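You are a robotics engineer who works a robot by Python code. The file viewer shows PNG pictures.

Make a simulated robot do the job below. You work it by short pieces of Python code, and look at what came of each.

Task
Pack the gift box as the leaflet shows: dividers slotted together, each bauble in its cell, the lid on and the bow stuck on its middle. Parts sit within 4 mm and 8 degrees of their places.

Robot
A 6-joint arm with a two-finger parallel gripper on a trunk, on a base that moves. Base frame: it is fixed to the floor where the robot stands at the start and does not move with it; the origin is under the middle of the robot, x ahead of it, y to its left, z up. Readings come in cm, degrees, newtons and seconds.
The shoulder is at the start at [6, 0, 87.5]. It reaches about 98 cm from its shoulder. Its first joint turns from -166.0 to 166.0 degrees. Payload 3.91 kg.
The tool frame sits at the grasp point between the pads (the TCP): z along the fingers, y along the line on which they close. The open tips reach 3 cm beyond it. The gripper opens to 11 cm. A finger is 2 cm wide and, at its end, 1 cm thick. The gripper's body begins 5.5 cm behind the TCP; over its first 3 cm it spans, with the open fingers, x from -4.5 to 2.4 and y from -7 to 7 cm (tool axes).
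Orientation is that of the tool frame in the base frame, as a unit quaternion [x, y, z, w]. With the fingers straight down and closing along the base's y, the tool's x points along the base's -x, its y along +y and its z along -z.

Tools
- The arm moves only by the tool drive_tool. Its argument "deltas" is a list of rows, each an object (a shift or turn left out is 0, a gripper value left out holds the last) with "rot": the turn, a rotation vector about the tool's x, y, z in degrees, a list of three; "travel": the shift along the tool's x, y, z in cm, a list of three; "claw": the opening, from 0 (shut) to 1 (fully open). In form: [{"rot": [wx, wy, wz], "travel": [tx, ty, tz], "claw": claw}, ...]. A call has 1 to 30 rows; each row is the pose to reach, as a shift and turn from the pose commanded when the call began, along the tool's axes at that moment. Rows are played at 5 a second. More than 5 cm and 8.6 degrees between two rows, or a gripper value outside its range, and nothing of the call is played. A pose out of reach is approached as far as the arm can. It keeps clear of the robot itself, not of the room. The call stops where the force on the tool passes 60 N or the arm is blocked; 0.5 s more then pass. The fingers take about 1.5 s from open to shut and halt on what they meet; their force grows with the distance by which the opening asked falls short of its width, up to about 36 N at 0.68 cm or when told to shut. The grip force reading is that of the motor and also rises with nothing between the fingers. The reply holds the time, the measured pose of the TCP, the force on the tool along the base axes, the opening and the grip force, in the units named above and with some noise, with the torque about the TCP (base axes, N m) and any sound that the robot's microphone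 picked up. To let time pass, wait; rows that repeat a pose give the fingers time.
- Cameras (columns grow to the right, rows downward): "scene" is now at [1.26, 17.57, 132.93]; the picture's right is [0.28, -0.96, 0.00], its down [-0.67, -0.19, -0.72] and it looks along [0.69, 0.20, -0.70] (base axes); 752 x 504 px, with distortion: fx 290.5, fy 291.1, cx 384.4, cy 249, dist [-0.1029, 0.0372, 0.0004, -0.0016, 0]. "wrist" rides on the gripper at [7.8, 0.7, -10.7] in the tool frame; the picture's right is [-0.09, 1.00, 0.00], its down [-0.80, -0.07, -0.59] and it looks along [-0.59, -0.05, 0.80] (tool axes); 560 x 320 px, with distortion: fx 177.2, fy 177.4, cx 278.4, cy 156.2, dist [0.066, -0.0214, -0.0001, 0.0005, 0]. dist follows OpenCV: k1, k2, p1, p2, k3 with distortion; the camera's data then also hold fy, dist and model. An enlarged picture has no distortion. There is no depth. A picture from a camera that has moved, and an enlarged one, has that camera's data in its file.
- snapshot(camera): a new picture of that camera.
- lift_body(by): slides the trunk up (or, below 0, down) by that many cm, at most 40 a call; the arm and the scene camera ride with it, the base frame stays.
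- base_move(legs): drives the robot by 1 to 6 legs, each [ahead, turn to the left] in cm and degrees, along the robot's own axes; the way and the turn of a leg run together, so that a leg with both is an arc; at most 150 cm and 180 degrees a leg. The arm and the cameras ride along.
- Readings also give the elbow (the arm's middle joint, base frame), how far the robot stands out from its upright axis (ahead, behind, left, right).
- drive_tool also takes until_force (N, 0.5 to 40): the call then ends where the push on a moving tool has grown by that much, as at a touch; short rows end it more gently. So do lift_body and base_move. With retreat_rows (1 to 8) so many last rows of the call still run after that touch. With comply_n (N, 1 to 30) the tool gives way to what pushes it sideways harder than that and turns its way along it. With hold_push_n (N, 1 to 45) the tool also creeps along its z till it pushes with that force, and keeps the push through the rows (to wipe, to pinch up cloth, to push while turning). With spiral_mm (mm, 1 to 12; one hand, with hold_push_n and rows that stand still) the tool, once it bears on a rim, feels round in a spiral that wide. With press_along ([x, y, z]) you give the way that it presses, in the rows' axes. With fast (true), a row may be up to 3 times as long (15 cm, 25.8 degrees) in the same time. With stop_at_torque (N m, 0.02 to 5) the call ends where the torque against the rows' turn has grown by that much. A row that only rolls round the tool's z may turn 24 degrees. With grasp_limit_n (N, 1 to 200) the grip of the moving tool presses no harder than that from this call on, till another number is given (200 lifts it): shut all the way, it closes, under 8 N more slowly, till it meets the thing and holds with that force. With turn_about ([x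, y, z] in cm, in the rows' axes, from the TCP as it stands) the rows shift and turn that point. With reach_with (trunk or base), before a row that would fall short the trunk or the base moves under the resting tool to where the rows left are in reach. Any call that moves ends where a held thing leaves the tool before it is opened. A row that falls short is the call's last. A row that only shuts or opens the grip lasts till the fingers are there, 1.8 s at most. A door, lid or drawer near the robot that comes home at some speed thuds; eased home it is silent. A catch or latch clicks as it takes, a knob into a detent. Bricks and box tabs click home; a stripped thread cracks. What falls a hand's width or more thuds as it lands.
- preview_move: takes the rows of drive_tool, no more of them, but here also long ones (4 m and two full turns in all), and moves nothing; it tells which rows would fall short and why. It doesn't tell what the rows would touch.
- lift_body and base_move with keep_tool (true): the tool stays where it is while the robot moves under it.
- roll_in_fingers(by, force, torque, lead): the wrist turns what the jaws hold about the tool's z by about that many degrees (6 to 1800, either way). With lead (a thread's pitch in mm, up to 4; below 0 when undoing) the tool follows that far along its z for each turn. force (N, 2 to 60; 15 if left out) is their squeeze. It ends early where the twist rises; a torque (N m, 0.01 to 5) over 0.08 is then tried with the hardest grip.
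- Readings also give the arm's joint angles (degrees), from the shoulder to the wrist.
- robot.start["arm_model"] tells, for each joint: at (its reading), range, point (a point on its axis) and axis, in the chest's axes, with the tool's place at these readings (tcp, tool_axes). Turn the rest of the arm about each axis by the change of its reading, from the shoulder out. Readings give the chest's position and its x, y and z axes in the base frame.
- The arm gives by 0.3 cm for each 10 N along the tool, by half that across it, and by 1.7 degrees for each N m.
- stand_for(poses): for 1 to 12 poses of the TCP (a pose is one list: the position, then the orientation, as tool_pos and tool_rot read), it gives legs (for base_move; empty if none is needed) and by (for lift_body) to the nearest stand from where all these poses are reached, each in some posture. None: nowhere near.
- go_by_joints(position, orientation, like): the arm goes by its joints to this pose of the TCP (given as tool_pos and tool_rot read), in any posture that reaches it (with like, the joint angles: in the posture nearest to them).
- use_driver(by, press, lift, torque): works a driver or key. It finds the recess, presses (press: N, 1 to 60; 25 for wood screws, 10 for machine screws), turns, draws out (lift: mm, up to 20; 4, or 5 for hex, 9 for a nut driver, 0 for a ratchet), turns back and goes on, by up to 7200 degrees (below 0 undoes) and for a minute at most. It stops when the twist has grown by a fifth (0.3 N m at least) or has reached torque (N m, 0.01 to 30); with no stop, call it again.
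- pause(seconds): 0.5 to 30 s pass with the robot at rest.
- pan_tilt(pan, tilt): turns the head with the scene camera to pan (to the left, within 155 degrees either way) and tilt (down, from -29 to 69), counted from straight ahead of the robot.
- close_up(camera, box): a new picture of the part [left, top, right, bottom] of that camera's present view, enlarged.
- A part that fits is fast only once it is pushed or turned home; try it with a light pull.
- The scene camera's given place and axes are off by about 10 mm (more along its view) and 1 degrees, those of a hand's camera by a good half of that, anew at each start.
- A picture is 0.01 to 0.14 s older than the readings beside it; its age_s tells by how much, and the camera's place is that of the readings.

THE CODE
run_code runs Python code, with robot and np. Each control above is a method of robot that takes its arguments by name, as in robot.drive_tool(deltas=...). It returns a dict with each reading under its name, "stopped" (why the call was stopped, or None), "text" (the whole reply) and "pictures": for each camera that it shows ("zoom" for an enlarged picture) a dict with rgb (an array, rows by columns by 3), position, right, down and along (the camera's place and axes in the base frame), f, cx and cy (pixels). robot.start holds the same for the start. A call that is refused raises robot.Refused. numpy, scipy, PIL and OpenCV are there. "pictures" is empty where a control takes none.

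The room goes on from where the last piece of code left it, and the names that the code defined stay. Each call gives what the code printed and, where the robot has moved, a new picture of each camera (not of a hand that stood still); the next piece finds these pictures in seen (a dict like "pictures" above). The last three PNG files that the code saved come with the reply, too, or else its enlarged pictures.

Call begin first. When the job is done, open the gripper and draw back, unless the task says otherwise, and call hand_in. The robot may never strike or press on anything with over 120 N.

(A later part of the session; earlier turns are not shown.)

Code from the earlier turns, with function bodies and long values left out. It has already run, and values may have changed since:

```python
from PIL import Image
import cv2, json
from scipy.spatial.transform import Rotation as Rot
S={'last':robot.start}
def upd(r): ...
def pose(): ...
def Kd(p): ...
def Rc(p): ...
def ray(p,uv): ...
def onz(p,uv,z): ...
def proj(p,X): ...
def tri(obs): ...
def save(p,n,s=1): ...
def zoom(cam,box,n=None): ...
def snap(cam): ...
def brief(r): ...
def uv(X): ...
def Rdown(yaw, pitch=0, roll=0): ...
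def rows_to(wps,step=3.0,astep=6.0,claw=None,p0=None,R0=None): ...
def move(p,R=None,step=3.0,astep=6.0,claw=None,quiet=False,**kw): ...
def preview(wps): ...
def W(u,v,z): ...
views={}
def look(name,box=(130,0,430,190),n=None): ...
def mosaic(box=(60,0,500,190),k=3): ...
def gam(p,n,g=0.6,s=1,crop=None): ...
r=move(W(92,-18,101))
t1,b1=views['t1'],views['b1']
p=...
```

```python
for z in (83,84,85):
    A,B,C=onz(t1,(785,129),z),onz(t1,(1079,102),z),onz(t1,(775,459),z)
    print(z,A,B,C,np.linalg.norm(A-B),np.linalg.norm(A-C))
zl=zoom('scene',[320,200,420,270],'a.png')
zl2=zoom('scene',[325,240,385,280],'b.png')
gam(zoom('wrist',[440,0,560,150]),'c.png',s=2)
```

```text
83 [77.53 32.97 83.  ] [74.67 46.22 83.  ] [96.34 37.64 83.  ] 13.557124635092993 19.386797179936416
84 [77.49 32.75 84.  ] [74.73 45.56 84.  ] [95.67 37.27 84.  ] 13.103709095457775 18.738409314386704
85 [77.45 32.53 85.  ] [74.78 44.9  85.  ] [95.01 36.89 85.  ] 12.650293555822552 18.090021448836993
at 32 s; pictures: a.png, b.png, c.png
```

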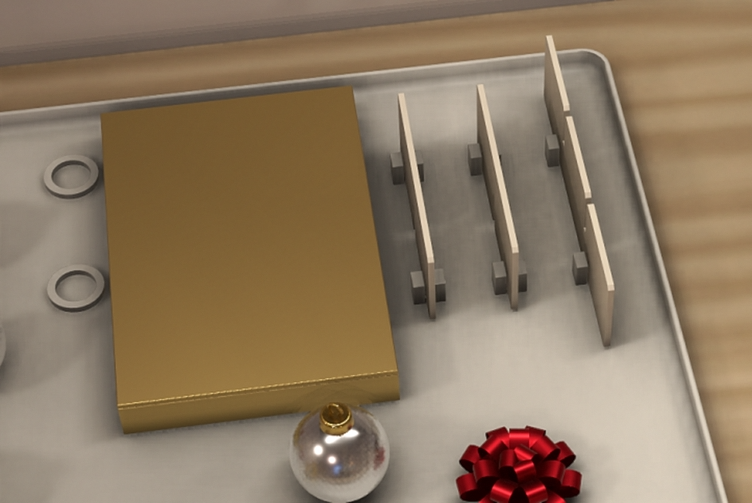

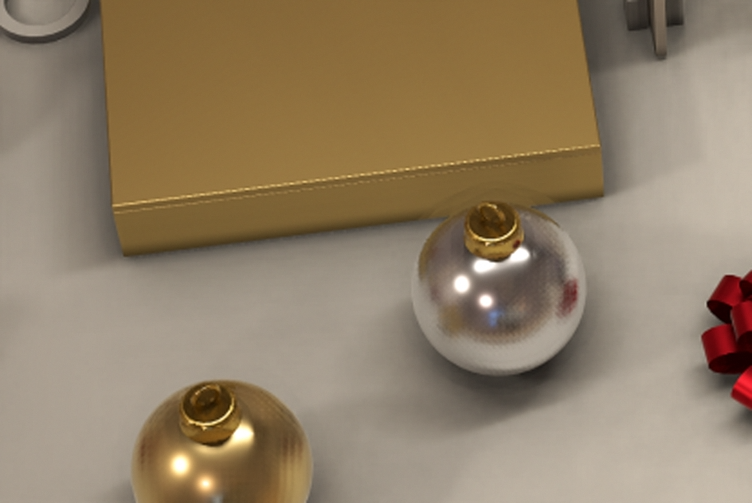

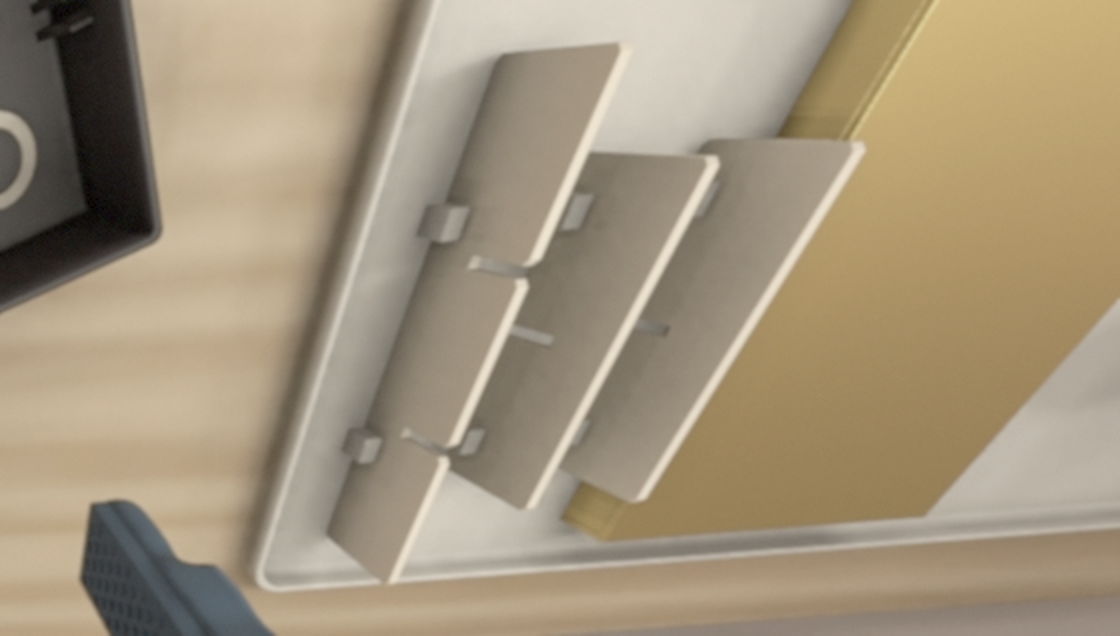

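```python
BC=np.array([86.9,1.5,0.])
def hv(yaw): return np.array([np.cos(np.radians(yaw)),np.sin(np.radians(yaw)),0])
Z=np.array([0,0,1.])
def meanpose(n=4):
    P=[];Q=[]
    for i in range(n):
        r=upd(robot.pause(seconds=0.5)); P.append(r['tool_pos']);Q.append(r['tool_rot'])
    r=dict(r); r['tool_pos']=np.mean(P,0); r['tool_rot']=Rot.from_quat(Q).mean().as_quat(); S['last']=r
    S['sd']=np.std(P,0)
    return pose()
cal=[]
for i,(yaw,z,pit,off) in enumerate([(32,100,0,1.5),(-13,100,0,1),(-58,100,0,1.5),(-58,96,0,1.5),(32,95,0,1)]):
    r=move(BC+hv(yaw)*off+Z*z,Rdown(yaw,pit),astep=8)
    meanpose(3); p=mosaic((110,0,450,150)); cal.append(p); print(S['sd'],p['spread'],p['tR'].inv().apply(p['position']-p['tp']))
    if i in (0,2,4): gam(p,'abc'[i//2]+'.png')
```

```text
t 33.4 pos [87.98, 2.53, 99.86] rot [-0.276, 0.961, -0.001, 0.001] F [-0.3, -0.3, 1.5] T [0.01, -0.01, -0.01] w 11.0 g 0.1 stop None
[0. 0. 0.] [0. 0. 0.] [  7.75   0.75 -10.88]
t 36.4 pos [87.94, 1.08, 100.09] rot [0.113, 0.994, -0.002, 0.0] F [0.7, 0.2, -0.8] T [-0.02, -0.01, 0.01] w 11.0 g 0.1 stop None
[0. 0. 0.] [0. 0. 0.] [  7.78   0.87 -10.72]
t 39.5 pos [87.65, 0.32, 100.06] rot [0.487, 0.873, 0.002, -0.002] F [0.2, -0.6, 0.3] T [0.04, 0.0, -0.01] w 11.0 g 0.0 stop None
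[0.01 0.   0.01] [0. 0. 0.] [  7.83   0.59 -10.73]
t 41.9 pos [87.83, 0.12, 95.96] rot [0.486, 0.874, 0.0, 0.004] F [0.3, -0.1, 0.3] T [0.01, -0.01, -0.01] w 11.0 g 0.0 stop None
[0. 0. 0.] [0. 0. 0.] [  7.85   0.65 -10.72]
t 46.1 pos [87.66, 2.2, 95.04] rot [-0.279, 0.96, 0.002, -0.001] F [-0.1, -0.2, -0.1] T [0.01, 0.01, -0.01] w 11.0 g 0.0 stop None
[0. 0. 0.] [0. 0. 0.] [  7.83   0.71 -10.73]
at 48 s; pictures: scene, wrist, a.png, b.png, c.png
```

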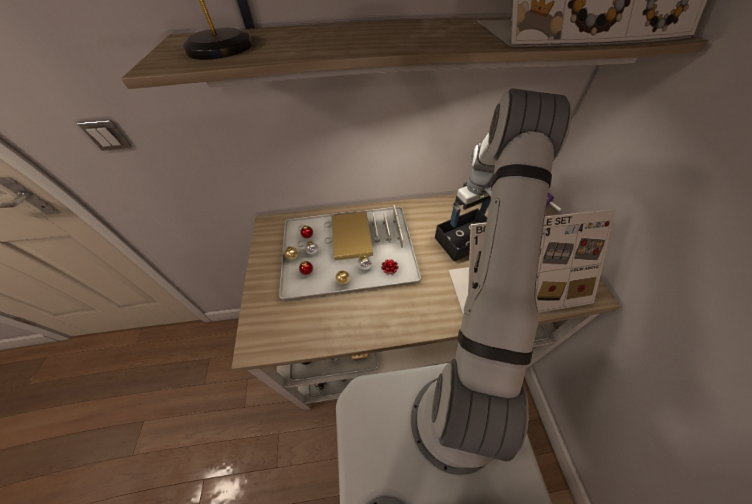

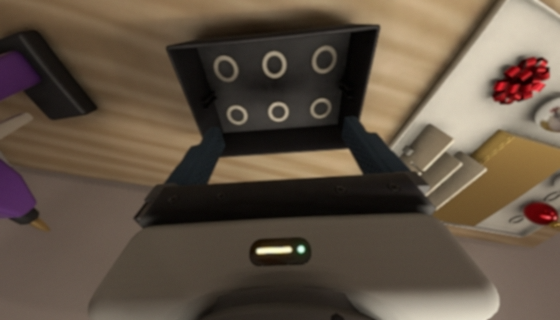

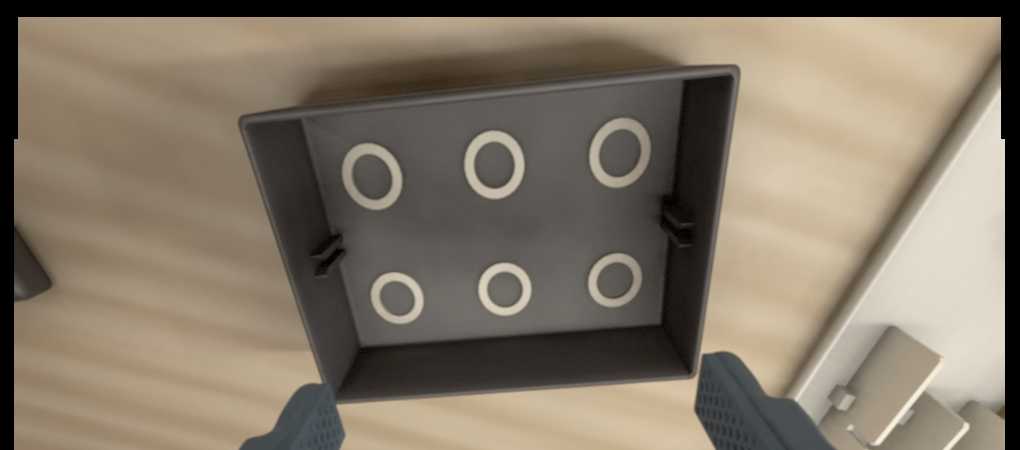

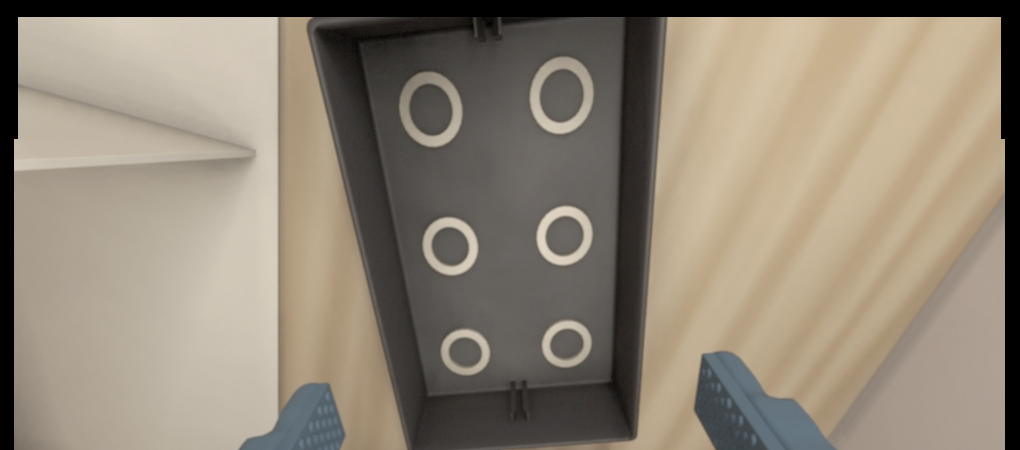

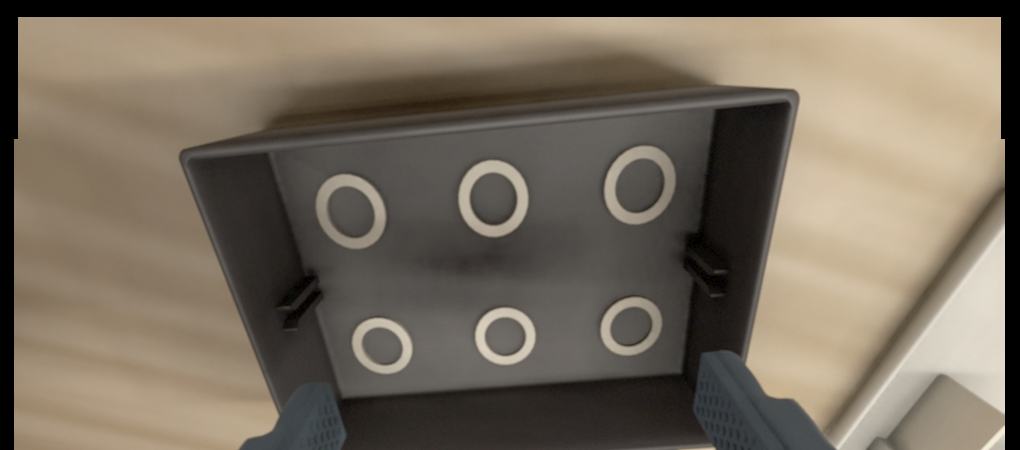

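```python
for i,(yaw,z,pit,rol,off,lat) in enumerate([(32,101,0,0,0,3),(77,100,0,0,1.5,0),(122,100,0,0,1.5,0),(122,96,0,0,1.5,0),(77,97,-15,0,-2,0),(32,99,-20,0,-1,0),(32,98,0,-18,1.5,3),(-58,97,20,0,2,0),(-58,99,0,15,1,0)]):
    if i==7: move(BC+Z*100,Rdown(32),astep=8,quiet=True)
    R=Rdown(yaw,pit,rol)
    r=move(BC+hv(yaw)*off+hv(yaw+90)*lat+Z*z,R,astep=8)
    upd(robot.pause(seconds=0.6)); p=mosaic((110,0,450,150)); cal.append(p); print(p['tR'].inv().apply(p['position']-p['tp']))
move(BC+hv(32)*1+Z*100,Rdown(32),astep=8)
ims=[cv2.resize(p['rgb'],None,fx=.4,fy=.4,interpolation=cv2.INTER_AREA) for p in cal]+[np.zeros((180,408,3),np.uint8)]
Image.fromarray(np.vstack([np.hstack(ims[i:i+3]) for i in range(0,15,3)])).save('a.png')
```

```text
t 48.7 pos [85.05, 4.14, 100.98] rot [-0.277, 0.961, 0.0, -0.001] F [0.3, 0.7, -0.1] T [-0.02, -0.02, 0.0] w 11.0 g 0.2 stop None
[  7.78   0.72 -10.69]
t 51.0 pos [87.42, 2.95, 100.06] rot [-0.624, 0.782, 0.0, 0.004] F [-0.8, 0.3, -0.2] T [0.03, -0.04, 0.0] w 11.0 g 0.0 stop None
[  7.79   0.68 -10.74]
t 53.1 pos [86.05, 2.73, 99.97] rot [0.874, -0.485, 0.001, 0.001] F [0.1, -0.6, -0.6] T [0.02, 0.02, 0.01] w 11.0 g 0.1 stop None
[  7.74   0.6  -10.71]
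t 54.6 pos [86.21, 2.79, 96.08] rot [0.875, -0.484, 0.0, 0.002] F [-0.1, -0.4, 0.0] T [0.03, 0.0, 0.03] w 11.0 g 0.1 stop None
[  7.69   0.78 -10.71]
t 56.8 pos [86.45, -0.48, 97.03] rot [-0.618, 0.776, -0.082, -0.1] F [-1.0, -0.1, -0.9] T [-0.02, 0.04, 0.04] w 11.0 g 0.0 stop None
[  7.67   0.61 -10.73]
t 59.0 pos [86.05, 0.87, 99.0] rot [-0.272, 0.946, -0.048, -0.167] F [0.7, 1.0, 0.0] T [0.0, -0.01, 0.02] w 11.0 g 0.1 stop None
[  7.62   0.81 -10.74]
t 60.7 pos [86.64, 4.81, 98.0] rot [-0.272, 0.95, 0.148, -0.044] F [0.8, -0.5, 0.2] T [0.04, 0.02, 0.01] w 11.0 g 0.1 stop None
[  7.68   0.79 -10.68]
t 65.1 pos [88.08, -0.23, 97.01] rot [0.479, 0.86, -0.085, 0.153] F [0.0, -0.1, -0.7] T [0.02, -0.01, 0.0] w 11.0 g 0.0 stop None
[  7.71   0.61 -10.54]
t 66.9 pos [87.3, 0.61, 98.94] rot [0.481, 0.867, -0.115, -0.063] F [0.2, 0.5, 0.1] T [0.01, -0.01, -0.01] w 11.0 g 0.1 stop None
[  7.78   0.71 -10.65]
t 70.2 pos [87.7, 2.0, 100.05] rot [-0.276, 0.961, 0.0, -0.001] F [-1.2, -0.9, -0.2] T [-0.01, 0.03, 0.0] w 11.0 g 0.1 stop None
at 70 s; pictures: scene, wrist, a.png
```

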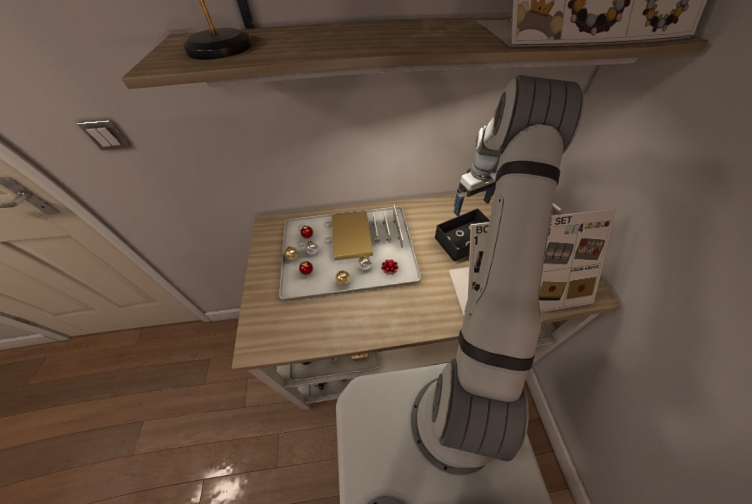

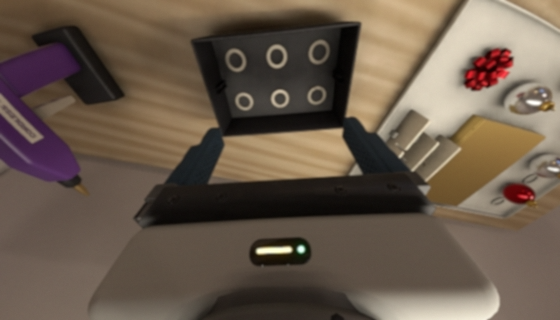

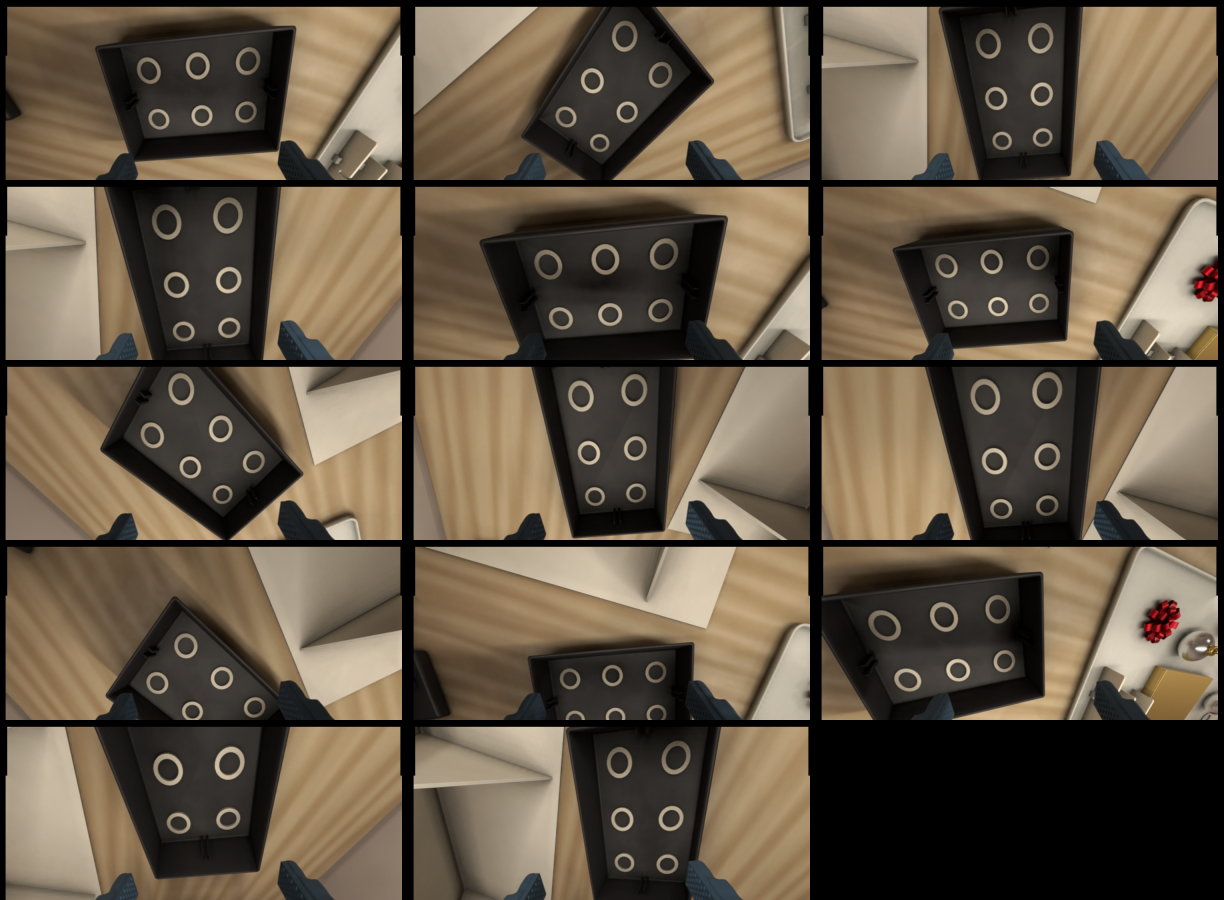

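```python
from scipy.optimize import least_squares
def ortho(p,c,ax,half,res=0.02,ay=None):
    # resample picture on a plane through c spanned by ax, ay
    if ay is None: ay=np.cross(Z,ax)
    hx,hy=(half,half) if np.isscalar(half) else half
    gx=np.arange(-hx,hx+1e-9,res);gy=np.arange(hy,-hy-1e-9,-res)
    X=c+gx[None,:,None]*ax+gy[:,None,None]*ay
    cc=(X.reshape(-1,3)-p['position'])@Rc(p)
    if 'dist' in p: uvv=proj(p,X.reshape(-1,3))
    else: uvv=np.c_[cc[:,0]/cc[:,2]*p['f']+p['cx'],cc[:,1]/cc[:,2]*p['f']+p['cy']]
    uvv=uvv.reshape(len(gy),len(gx),2).astype(np.float32)
    return cv2.remap(p['rgb'],uvv[...,0],uvv[...,1],cv2.INTER_LINEAR),gx,gy
def findring(p,c):
    im,gx,gy=ortho(p,c,np.array([1.,0,0]),2.4)
    g=cv2.GaussianBlur(im.mean(2),(0,0),1.5)
    if (g<2).mean()>0.3: return None
    t=(np.median(g)+np.percentile(g,93))/2
    n,lab,st,cen=cv2.connectedComponentsWithStats((g>t).astype(np.uint8))
    for i in range(1,n):
        x,y,w,h,ar=st[i]
        if 105<w<160 and 105<h<160 and abs(w-h)<12:
            cs,_=cv2.findContours((lab==i).astype(np.uint8),cv2.RETR_CCOMP,cv2.CHAIN_APPROX_NONE)
            if len(cs)<2: continue
            cs=sorted(cs,key=len)[-2:]
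            es=[cv2.fitEllipse(q) for q in cs]
            m=(np.array(es[0][0])+np.array(es[1][0]))/2
            X=c+np.array([gx[0]+m[0]*.02,gy[0]-m[1]*.02,0])
            return proj(p,X)[0],np.mean(es[1][1])*.02,np.mean(es[0][1])*.02
    return None
def ringsW(c,yaw,px=5.87,py=5.87): return [c+hv(yaw)*i*px+hv(yaw+90)*j*py for j in (-.5,.5) for i in (-1,0,1)]
R6=ringsW(np.array([86.9,1.5,81.7]),121.8)
obs=[]
for vi,p in enumerate(cal):
    for k,c in enumerate(R6):
        o=findring(p,c)
        if o is not None: obs.append((vi,k,o[0],o[1],o[2]))
print(len(obs),np.mean([o[3] for o in obs]),np.mean([o[4] for o in obs]))
def corr(p,x):
    q=dict(p); Rm=Rc(p); u_,_,vt=np.linalg.svd(Rm); Rm=u_@vt
    q['position']=p['position']+Rm@x[:3]
    Rn=Rm@Rot.from_rotvec(x[3:6],degrees=True).as_matrix()
    q['right'],q['down'],q['along']=Rn.T
    return q
def res(x):
    cs=[corr(p,x[:6]) for p in cal]; P=x[6:].reshape(6,3)
    return np.concatenate([proj(cs[vi],P[k])[0]-o for vi,k,o,_,_ in obs])
x0=np.r_[np.zeros(6),np.ravel(R6)]
f=least_squares(res,x0); print('rms px',np.sqrt(np.mean(f.fun**2)),f.x[:6]); print(f.x[6:].reshape(6,3))
print('sd',np.sqrt(np.diag(np.linalg.inv(f.jac.T@f.jac)))[:9]*np.sqrt(np.mean(f.fun**2)))
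rr=f.fun.reshape(-1,2)
for vi in range(len(cal)): print(vi,rr[[o[0]==vi for o in obs]].mean(0),rr[[o[0]==vi for o in obs]].std(0))
```

```text
78 2.812568717369667 1.9737646572406475
rms px 0.7842606005698411 [-0.27  0.16 -1.02 -0.73  0.17 -0.48]
[[92.61 -2.16 82.76]
 [89.45  2.84 82.78]
 [86.29  7.82 82.82]
 [87.62 -5.31 82.74]
 [84.46 -0.31 82.76]
 [81.31  4.68 82.8 ]]
sd [0.05 0.06 0.05 0.11 0.1  0.08 0.03 0.02 0.09]
0 [-1.61  0.27] [0.26 0.26]
1 [ 0.34 -0.99] [0.06 0.18]
2 [0.81 0.64] [0.09 0.18]
3 [-0.6  -0.39] [0.32 0.23]
4 [1.47 0.28] [0.27 0.33]
5 [-1.02  0.13] [0.09 0.14]
6 [0.97 0.2 ] [0.05 0.14]
7 [0.86 0.89] [0.1  0.12]
8 [-0.87 -0.47] [0.29 0.16]
9 [-0.27 -0.79] [0.12 0.25]
10 [-0.92 -1.09] [0.09 0.06]
11 [-0.09  0.35] [0.18 0.32]
12 [-0.61 -0.11] [0.4  0.21]
13 [0.81 0.31] [0.09 0.22]
at 70 s; pictures: none, as the robot has not moved
```

```python
def corr2(p,x):
    q=corr(p,x[:6]); q['f']=p['f']*(1+x[6]); return q
def res2(x):
    cs=[corr2(p,x[:7]) for p in cal]; P=x[7:].reshape(6,3)
    return np.concatenate([proj(cs[vi],P[k])[0]-o for vi,k,o,_,_ in obs])
f2=least_squares(res2,np.r_[f.x[:6],0,f.x[6:]]); print(np.sqrt(np.mean(f2.fun**2)),f2.x[:6],f2.x[6]*100,f2.x[7:10])
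MX=f.x[:6].copy()
def C(p): return corr(p,MX)
tc=np.array([p['tR'].inv().apply(C(p)['position']-p['tp']) for p in cal]); print(tc.mean(0),tc.std(0))
Rs=Rot.concatenate([p['tR'].inv()*Rot.from_matrix(Rc(C(p))) for p in cal]); Rtc=Rs.mean(); ttc=tc.mean(0)
print((Rtc.inv()*Rs).as_rotvec(degrees=True).std(0))
def intool(p):
    q=dict(p); q['position']=ttc; q['right'],q['down'],q['along']=Rtc.as_matrix().T; return q
def draw(p,pts,n,s=1,g=0.6,crop=None,lines=()):
    im=(255*(p['rgb']/255.)**g).astype(np.uint8)
    im=cv2.resize(im,None,fx=s,fy=s,interpolation=cv2.INTER_CUBIC)
    T=lambda q:tuple(int(round(((t+.5)*s-.5)*16)) for t in q)
    if len(pts):
        for q in proj(p,pts): cv2.circle(im,T(q),32,(255,0,0),-1,cv2.LINE_AA,4)
    for L in lines:
        q=proj(p,L)
        for i in range(len(q)-1): cv2.line(im,T(q[i]),T(q[i+1]),(0,255,0),1,cv2.LINE_AA,4)
    if crop: im=im[int(crop[1]*s):int(crop[3]*s),int(crop[0]*s):int(crop[2]*s)]
    Image.fromarray(im).save(n)
pt=intool(views['t1'])
Ls=[[(-1,s*5.5,-3),(-1,s*5.5,3),(1,s*5.5,3),(1,s*5.5,-3)] for s in (-1,1)]+[[(1,s*5.5,3),(1,s*6.5,3),(1,s*6.5,1)] for s in (-1,1)]
draw(pt,[],'a.png',s=2,crop=(330,320,1000,570),lines=Ls)
```

```text
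0.7842076940236984 [-0.27  0.17 -1.03 -0.72  0.17 -0.48] 0.06608746813622633 [92.61 -2.16 82.76]
[  8.25   0.48 -11.63] [0.07 0.09 0.07]
[0.08 0.08 0.08]
at 70 s; pictures: a.png
```

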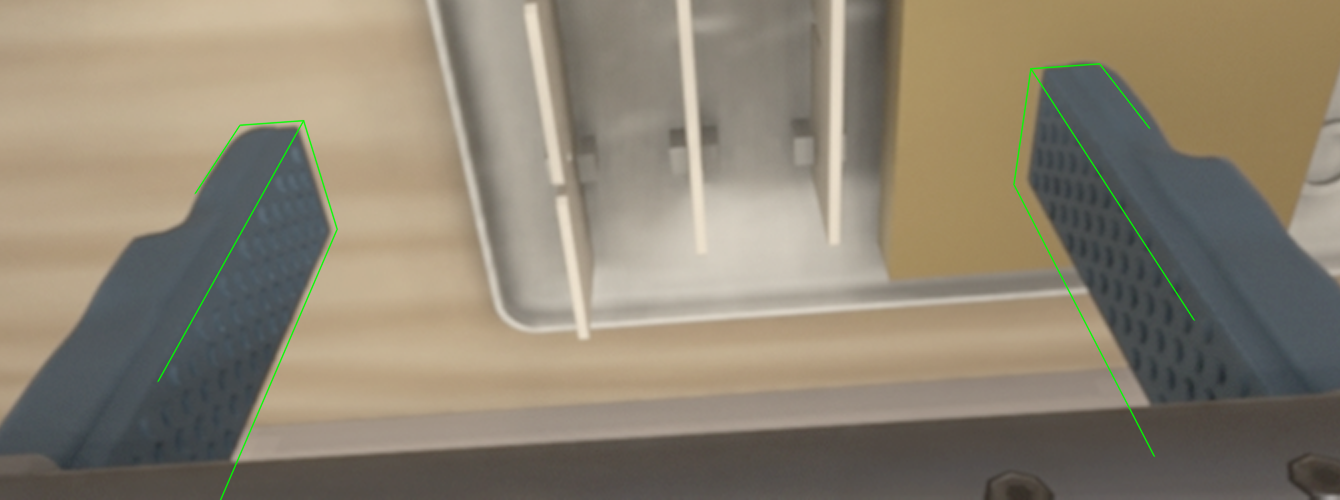

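```python
P6=f.x[6:].reshape(6,3); BC=P6.mean(0); d=(P6[2]+P6[5]-P6[0]-P6[3]); BY=np.degrees(np.arctan2(d[1],d[0])); print(BC,BY,np.linalg.norm(d)/4,np.linalg.norm(P6[:3].mean(0)-P6[3:].mean(0)))
d2=P6[:3].mean(0)-P6[3:].mean(0); print(np.degrees(np.arctan2(d2[1],d2[0])))
def claw(c,**kw):
    r=upd(robot.drive_tool(deltas=[{'claw':float(c)}],**kw)); brief(r); return r
claw(0)
r=move([BC[0],BC[1],89],Rdown(BY-90))
p=mosaic((187,40,373,190)); pc=intool(p)
Ls=[[(-1,0,3),(1,0,3),(1,0,-3)],[(1,-1,1),(1,-1,3),(1,1,3),(1,1,1)]]
draw(pc,[],'a.png',s=2,lines=Ls)
r=move([BC[0],BC[1],86.5]); 
r=move([BC[0],BC[1],83.5],step=0.1,until_force=2)
r=move([BC[0],BC[1],92])
```

```text
[86.96  1.26 82.77] 122.32528317126196 5.907312971168336 5.900366271873554
32.260949368874336
t 72.0 pos [87.75, 2.0, 99.96] rot [-0.276, 0.961, 0.0, -0.001] F [-0.3, -0.7, -0.4] T [0.0, -0.02, -0.01] w 0.0 g 25.5 stop None
t 73.3 pos [87.0, 1.08, 89.04] rot [-0.276, 0.961, 0.0, -0.001] F [0.6, 0.2, 0.0] T [-0.01, -0.03, 0.0] w 0.0 g 26.5 stop None
t 73.9 pos [86.88, 1.36, 86.43] rot [-0.276, 0.961, 0.0, -0.001] F [-0.3, 0.1, 0.7] T [-0.03, -0.03, 0.02] w 0.0 g 25.9 stop None
  >> ["stopped in row 14: the force on the tool changed by as much as was asked; the commanded pose now lies on the row's line, as far along as the tool got"]
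t 77.1 pos [86.91, 1.32, 85.36] rot [-0.276, 0.961, 0.0, -0.001] F [-0.8, -0.2, 1.2] T [-0.04, 0.02, 0.01] w 0.0 g 26.1 stop stopped in row 14: the force on the tool changed by as much as was asked; the commanded pose now lies on the row's line, as far along as the tool got
t 78.2 pos [87.04, 1.39, 92.08] rot [-0.276, 0.961, 0.0, -0.001] F [0.0, -0.4, 0.5] T [-0.02, -0.01, 0.0] w 0.0 g 26.1 stop None
at 78 s; pictures: scene, wrist, a.png
```

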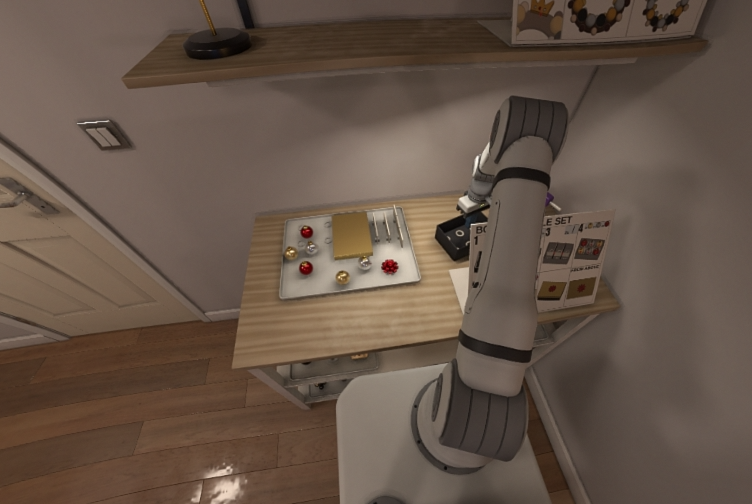

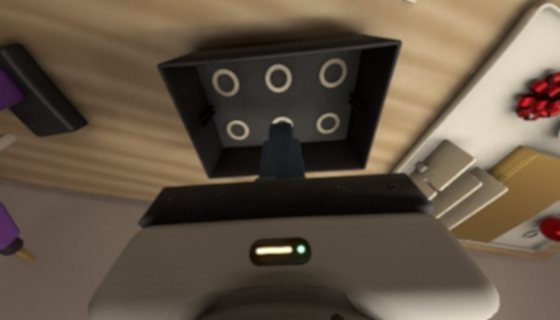

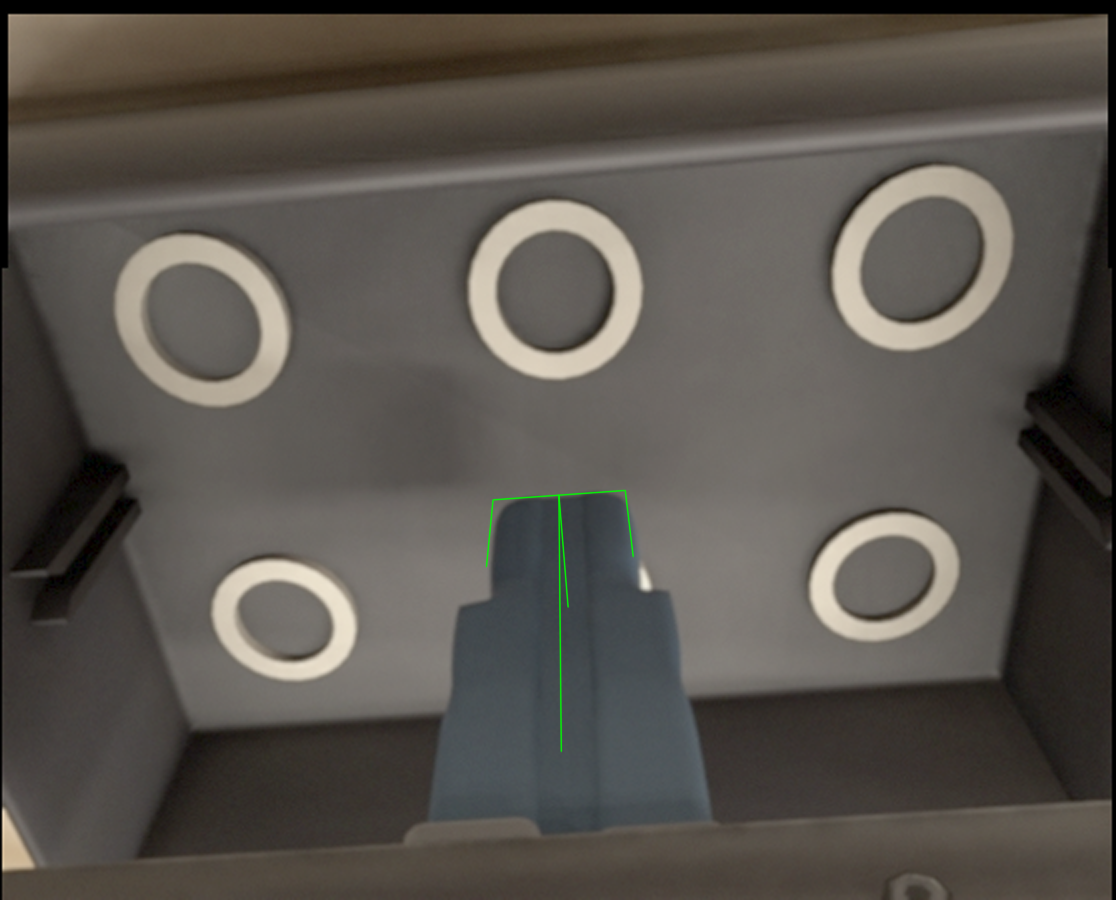

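```python
def tpose(p=None):
    p=C(p if p is not None else snap('wrist')); Rt=Rot.from_matrix(Rc(p))*Rtc.inv()
    return p['position']-Rt.apply(ttc),Rt
STD=('clock','tool_pos','tool_rot','contact_force','ft_torque','width','grip_force','joint angles','elbow','trunk travel left (down, up)','robot x, y, heading','stands out','chest position','chest axes','head pan, tilt','joints allow a turn about the tool\'s z of')
S['cmd']=tpose()
def path(wps,step=3.0,astep=6.0,claw=None,quiet=False,hold=0,**kw):
    p0,R0=S['cmd']
    wps=[(np.array(p,float),R) for p,R in wps]
    rows=rows_to(wps,step,astep,claw,p0,R0); rows+= [rows[-1]]*hold
    T=[(p0+R0.apply(w['travel']),R0*Rot.from_rotvec(w['rot'],degrees=True)) for w in rows]
    i=0
    while i<len(T):
        p0,R0=S['cmd']; ch=T[i:i+30]; i+=30
        rr=[dict(travel=[float(x) for x in R0.inv().apply(p-p0)],rot=[float(x) for x in (R0.inv()*R).as_rotvec(degrees=True)],**({} if claw is None else {'claw':float(claw)})) for p,R in ch]
        r=upd(robot.drive_tool(deltas=rr,**kw))
        extra=[l for l in r['text'].split('\n') if l.split(':')[0] not in STD]
        if extra: print('  >>',extra)
        if r['stopped'] or any('reach' in e for e in extra) or 'hold_push_n' in kw or 'comply_n' in kw:
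            S['cmd']=tpose(); break
        S['cmd']=ch[-1]
    if not quiet:
        tp,tR=tpose(); e=(tR*S['cmd'][1].inv()).as_rotvec(degrees=True)
        print('pos',tp,'err',tp-S['cmd'][0],'rerr',e,'F',r['contact_force'],'T',r['ft_torque'],'w',r['width'],'g',r['grip_force'],'STOP' if r['stopped'] else '')
    return r
def go(p,R=None,**kw): return path([(p,R)],**kw)
def rel(d,**kw): return go(S['cmd'][0]+np.array(d,float),**kw)
def fix(p,R,n=2,tol=0.025):
    # trim the commanded pose so that the measured pose is p,R
    for i in range(n+1):
        tp,tR=tpose(); dp=np.array(p)-tp; dR=R*tR.inv()
        if (np.linalg.norm(dp)<tol and np.degrees(dR.magnitude())<0.12) or i==n: break
        go(S['cmd'][0]+dp,dR*S['cmd'][1],quiet=True,hold=1)
    print('fix: left',dp,dR.as_rotvec(degrees=True))
def mos(box=(110,0,450,190),k=3):
    p=mosaic(box,k); q=C(p); q['tp'],q['tR']=tpose(p); return q
BX,BYv=hv(BY),hv(BY-90)
def bx(X): 
    d=np.array(X)-BC; return np.array([d@BX,d@BYv,X[2]])
c0,c4,c2=C(cal[0]),C(cal[4]),C(cal[2])
for k,o in {'nearR':[(c0,(241,119)),(c4,(181,155))],'nearL':[(c0,(740,67)),(c4,(798,91))],'gR1':[(c0,(310,256)),(c4,(277,309))],'gR2':[(c0,(316,276)),(c4,(284,329))],'gL1':[(c0,(692,225)),(c4,(726,272))],'gL2':[(c0,(690,245)),(c4,(724,294))]}.items():
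    X,e=tri(o); print(k,bx(X),e)
go([BC[0],BC[1],100],claw=1)
go(W(97,8,98),Rdown(13)); views['d2']=p=mos((150,0,410,150),4); gam(p,'a.png',g=1)
go(W(97,2,96),Rdown(13)); views['d3']=p=mos((150,0,410,150),4); gam(p,'b.png',g=1)
go(W(93,10,98),Rdown(103),astep=8); views['d4']=p=mos((150,0,410,150),4); gam(p,'c.png',g=1)
```

```text
nearR [-8.04 -6.05 90.21] [0.02, 0.02]
nearL [ 9.69 -5.91 86.72] [0.0, 0.0]
gR1 [-8.05 -0.88 87.71] [0.04, 0.04]
gR2 [-8.3   0.12 87.14] [0.07, 0.07]
gL1 [ 9.07 -0.04 85.04] [0.05, 0.05]
gL2 [ 9.02  0.76 85.32] [0.03, 0.03]
pos [ 86.79   1.13 100.12] err [-0.17 -0.12  0.12] rerr [-0.08 -0.3  -0.  ] F [0.3, -0.2, -0.6] T [0.03, -0.01, 0.01] w 6.37 g 1.9 
pos [92.47 29.68 98.02] err [-0.24  0.07  0.02] rerr [-0.14 -0.02  0.01] F [0.3, 0.4, 0.3] T [-0.03, 0.03, 0.03] w 11.02 g 0.1 
pos [93.94 23.6  95.94] err [-0.13 -0.17 -0.06] rerr [ 0.01 -0.    0.17] F [-0.5, 0.5, -0.6] T [0.0, -0.01, -0.01] w 11.02 g 0.0 
pos [88.19 30.5  97.87] err [-0.18 -0.17 -0.13] rerr [-0.2  -0.25  0.34] F [0.3, 0.3, 0.4] T [0.0, 0.0, -0.01] w 11.02 g 0.1
at 86 s; pictures: scene, wrist, a.png, b.png, c.png
```

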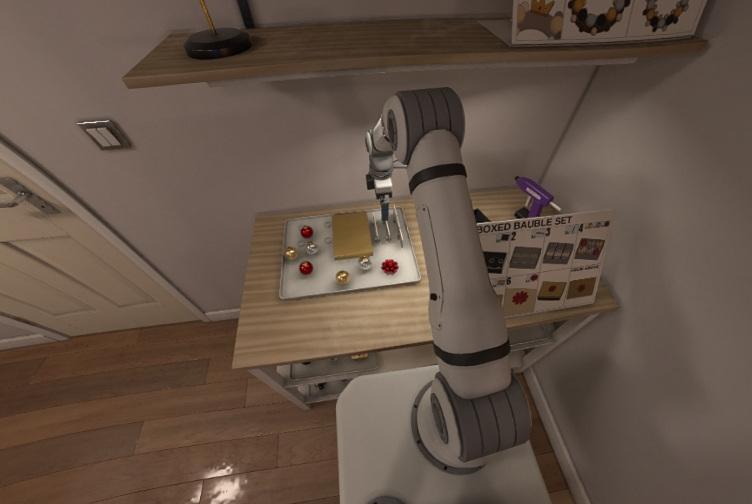

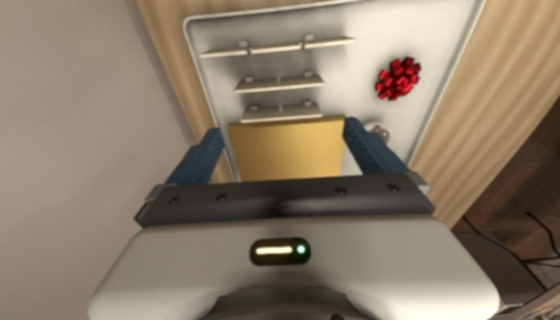

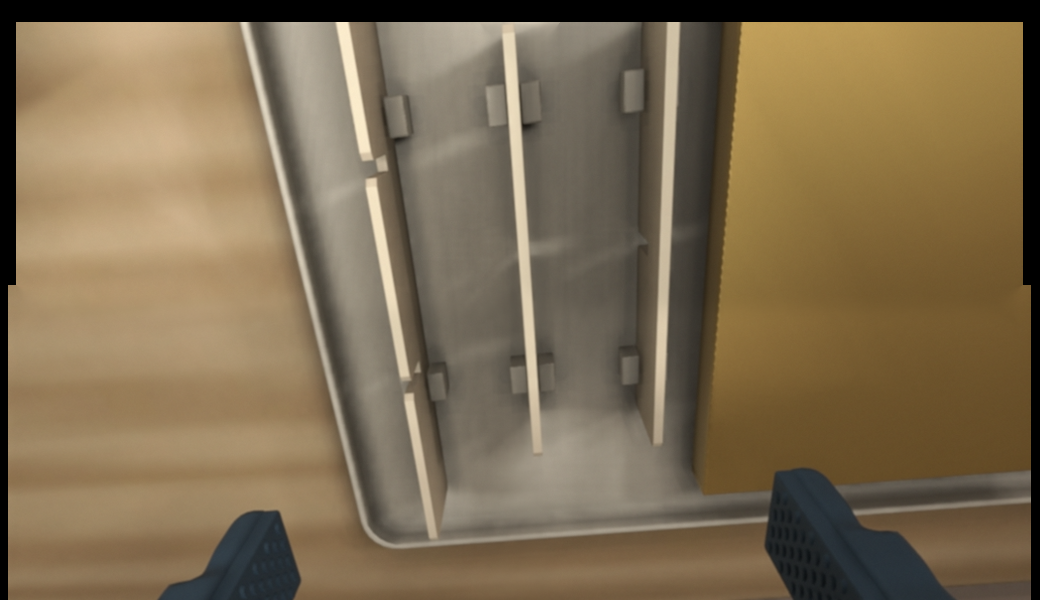

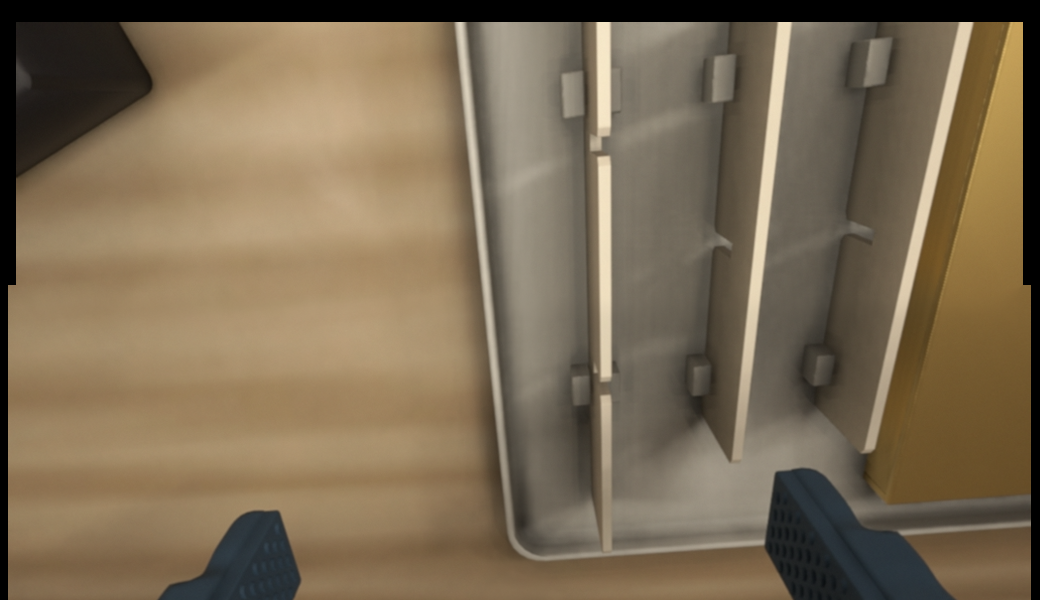

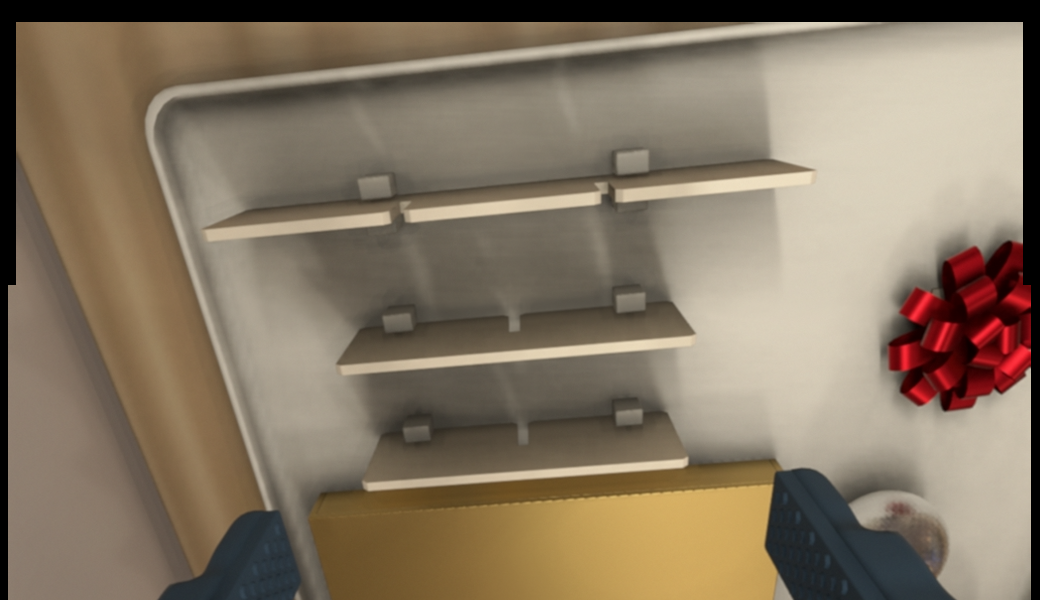

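```python
d2,d3,d4=views['d2'],views['d3'],views['d4']; t1=C(views['t1']); b1=C(views['b1'])
D={}
for k,o in {'Lback':[(d4,(207,234)),(d2,(433,537)),(d3,(607,549))],'Lfront':[(d4,(814,177)),(t1,(576,201))],'slotB':[(d4,(401,214)),(d2,(408,386)),(d3,(605,387))],'slotF':[(d4,(606,197)),(d2,(369,169)),(d3,(603,146))],'Aback':[(d4,(339,370)),(d2,(538,453)),(d3,(737,460))],'Afront':[(d4,(694,340)),(d2,(508,33))],'Bback':[(d4,(364,485)),(d2,(658,443)),(d3,(870,450))],'Bfront':[(d4,(688,462)),(t1,(749,251))],'lidBR':[(d4,(311,517)),(d2,(703,494)),(d3,(888,503))],'lidFR':[(d4,(785,482)),(t1,(789,131))],'holder':[(d4,(629,297)),(d2,(497,105)),],'trayBR':[(d4,(158,101)),(d2,(375,538)),(d3,(521,552))]}.items():
    X,e=tri(o); D[k]=X; print(k,X,uv(X),e)
print('Lbottom',tri([(d4,(772,160)),(t1,(587,185))]))
def boxl(hx,hy,z): return [np.array([BC[0],BC[1],z])+BX*a+BYv*b for a,b in [(-hx,-hy),(hx,-hy),(hx,hy),(-hx,hy),(-hx,-hy)]]
for k,o in {'nearR':[(c0,(241,119)),(b1,(340,42))],'farL':[(c0,(695,377)),(b1,(902,160)),(t1,(325,311))],'farR':[(b1,(522,332)),(t1,(90,432)),(c2,(636,439))],'nearL':[(c0,(740,67)),(c2,(309,21))],'floor farL':[(c0,(662,326)),(b1,(849,139))],'floor farR':[(c0,(360,347)),(b1,(542,283)),(c2,(612,383))],'gR1':[(c0,(310,256)),(c4,(277,309)),(c2,(513,418))],'gR2':[(c0,(316,276)),(c4,(284,329)),(c2,(527,417))]}.items():
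    X,e=tri(o); print(k,bx(X),e)
```

```text
Lback [97.99 27.15 86.47] [101.59   4.41  86.47] [0.12, 0.11, 0.11]
Lfront [81.37 23.13 86.69] [84.49  4.24 86.69] [0.11, 0.11]
slotB [92.54 25.84 86.28] [95.98  4.36 86.28] [0.15, 0.11, 0.08]
slotF [86.73 24.46 86.1 ] [90.01  4.32 86.1 ] [0.07, 0.04, 0.1]
Aback [94.2  30.5  86.36] [98.64  8.53 86.36] [0.11, 0.07, 0.11]
Afront [83.22 27.82 86.23] [87.35  8.39 86.23] [0.1, 0.1]
Bback [93.29 34.57 86.22] [98.68 12.7  86.22] [0.15, 0.06, 0.15]
Bfront [82.34 31.6  86.87] [87.34 12.26 86.87] [0.1, 0.1]
lidBR [95.76 37.34 84.28] [101.7   14.84  84.28] [0.16, 0.13, 0.08]
lidFR [77.47 32.8  84.12] [82.86 14.53 84.12] [0.01, 0.01]
holder [84.83 27.67 82.16] [88.88  7.88 82.16] [0.07, 0.07]
trayBR [100.26  24.49  83.43] [103.2    1.31  83.43] [0.24, 0.12, 0.12]
Lbottom (array([81.37, 23.12, 82.42]), [0.21, 0.21])
nearR [-8.66 -5.98 88.8 ] [0.02, 0.02]
farL [ 8.78  5.83 88.94] [0.17, 0.2, 0.26]
farR [-8.77  5.87 88.68] [0.18, 0.11, 0.07]
nearL [ 9.02 -5.93 88.54] [0.06, 0.06]
floor farL [ 8.22  5.08 84.31] [0.14, 0.14]
floor farR [-8.48  5.44 83.04] [0.03, 0.17, 0.14]
gR1 [-8.72 -0.41 86.02] [0.05, 0.15, 0.11]
gR2 [-8.64  0.4  86.18] [0.04, 0.14, 0.13]
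at 86 s; pictures: none, as the robot has not moved
```

```python
def grip(w,**kw):
    r=upd(robot.drive_tool(deltas=[{'claw':float(np.clip(w/11,0,1))}]*2,**kw))
    extra=[l for l in r['text'].split('\n') if l.split(':')[0] not in STD]
    print('grip w',r['width'],'g',r['grip_force'],'F',r['contact_force'],'T',r['ft_torque'],extra); return r
def showortho(p,c,ax,half,n,res=0.02,g=0.7,grid=1.0,ay=None):
    im,gx,gy=ortho(p,np.array(c,float),ax,half,res,ay)
    im=(255*(im/255.)**g).astype(np.uint8); ov=im.copy()
    for x in np.arange(np.ceil(gx[0]/grid)*grid,gx[-1]+1e-6,grid):
        i=int(round((x-gx[0])/res)); cv2.line(ov,(i,0),(i,im.shape[0]),(255,0,0) if abs(x)<1e-6 else (0,200,255),1)
    for y in np.arange(np.ceil(gy[-1]/grid)*grid,gy[0]+1e-6,grid):
        j=int(round((gy[0]-y)/res)); cv2.line(ov,(0,j),(im.shape[1],j),(255,0,0) if abs(y)<1e-6 else (0,200,255),1)
    im=cv2.addWeighted(im,.65,ov,.35,0)
    if n: Image.fromarray(im).save(n)
    return im
Lc=(D['slotB']+D['slotF']+D['Lback']+D['Lfront'])/4; Lc[2]=86.4; print(Lc)
go(Lc+Z*11,Rdown(13.6),astep=8)
grip(3.0)
go(Lc+Z*4.5,hold=2)
p=mos((215,0,345,170),4); views['g1']=p; print(p['tp'])
gam(p,'a.png',g=1)
showortho(p,Lc,hv(13.6),(10,2.5),'b.png',g=1)
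```

```text
[89.66 25.14 86.4 ]
pos [89.45 25.06 97.37] err [-0.21 -0.09 -0.03] rerr [-0.05  0.1  -0.16] F [-0.5, -0.2, -0.2] T [0.01, 0.02, 0.02] w 11.02 g 0.0 
grip w 2.97 g 0.0 F [0.2, 0.0, 0.6] T [0.04, 0.0, -0.02] ['mean force: [-0.03, 0.0, -0.04]']
  >> ['mean force: [-0.04, -0.19, -0.52]']
pos [89.42 25.   90.79] err [-0.24 -0.14 -0.11] rerr [-0.11  0.2  -0.05] F [-0.4, -0.2, -0.2] T [0.0, 0.0, -0.02] w 2.97 g 0.2 
[89.42 25.   90.79]
at 92 s; pictures: scene, wrist, a.png, b.png
```

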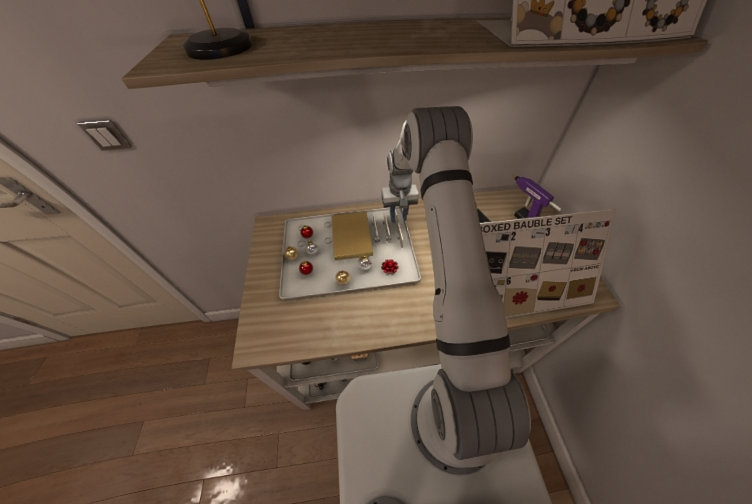

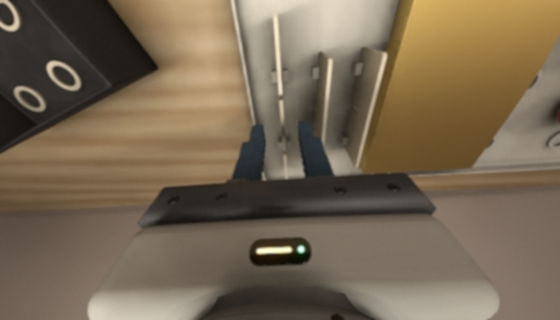

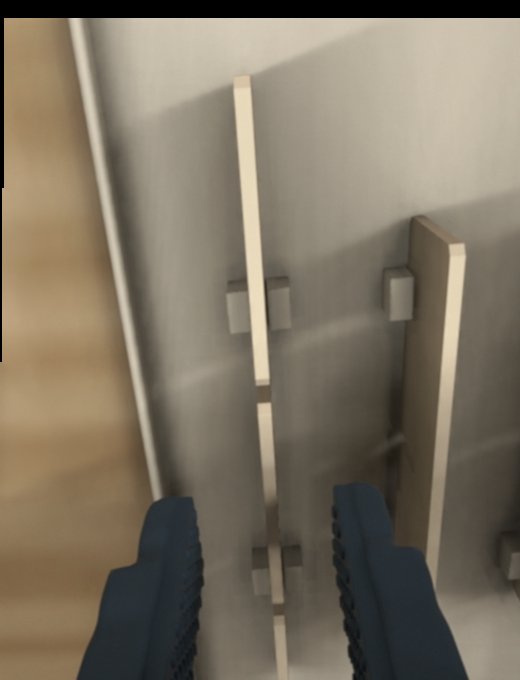

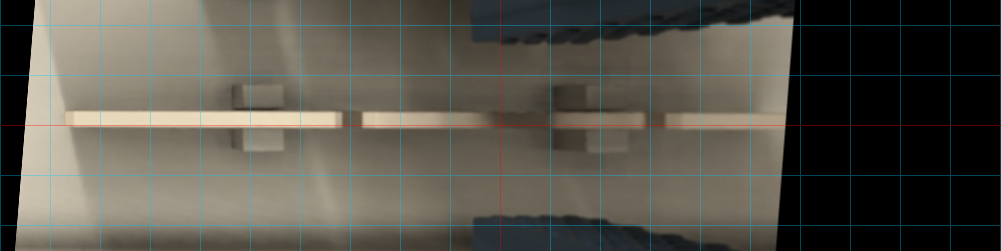

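```python
R6=np.array(ringsW(BC,BY,5.9,5.9))
def pnp(p,rings=None):
    # refine camera pose against the box rings (box model is fixed)
    rings=R6 if rings is None else rings
    o=[(c,findring(p,c)) for c in rings]; o=[(c,q[0]) for c,q in o if q is not None]
    def rs(x):
        q=corr(p,x); return np.r_[np.concatenate([proj(q,c)[0]-u for c,u in o])/0.3,x[:3]/0.3,x[3:]/0.12]
    ff=least_squares(rs,np.zeros(6)); q=corr(p,ff.x); q['n']=len(o); q['rms']=np.sqrt(np.mean(ff.fun[:-6]**2))*.3; q['dx']=ff.x
    return q
i1=showortho(d4,[Lc[0],Lc[1],86.6],hv(13.6),(10,1.5),None,res=0.015,g=1)
q0,q2,q4,q7=[pnp(C(cal[i])) for i in (0,2,4,7)]
i2=showortho(q0,[BC[0],BC[1],88.7],BX,(10,7),None,res=0.015,g=.5)
Image.fromarray(np.vstack([i1,i2])).save('a.png')
showortho(q2,[BC[0],BC[1],88.7],BX,(10,7),'b.png',res=0.015,g=.5)
showortho(q4,[BC[0],BC[1],86.1],BX,(10,2),'c.png',res=0.015,g=.5)
print([(q['n'],q['rms'],q['dx']) for q in (q0,q2,q4)])
```

```text
[(6, np.float64(0.07207058685608411), array([-0.08, -0.02,  0.1 ,  0.02,  0.02, -0.06])), (6, np.float64(0.05131668931034947), array([ 0.04,  0.03,  0.02,  0.01,  0.02, -0.02])), (6, np.float64(0.09090187866207916), array([ 0.05, -0.01,  0.09,  0.04,  0.02, -0.02]))]
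at 92 s; pictures: a.png, b.png, c.png
```

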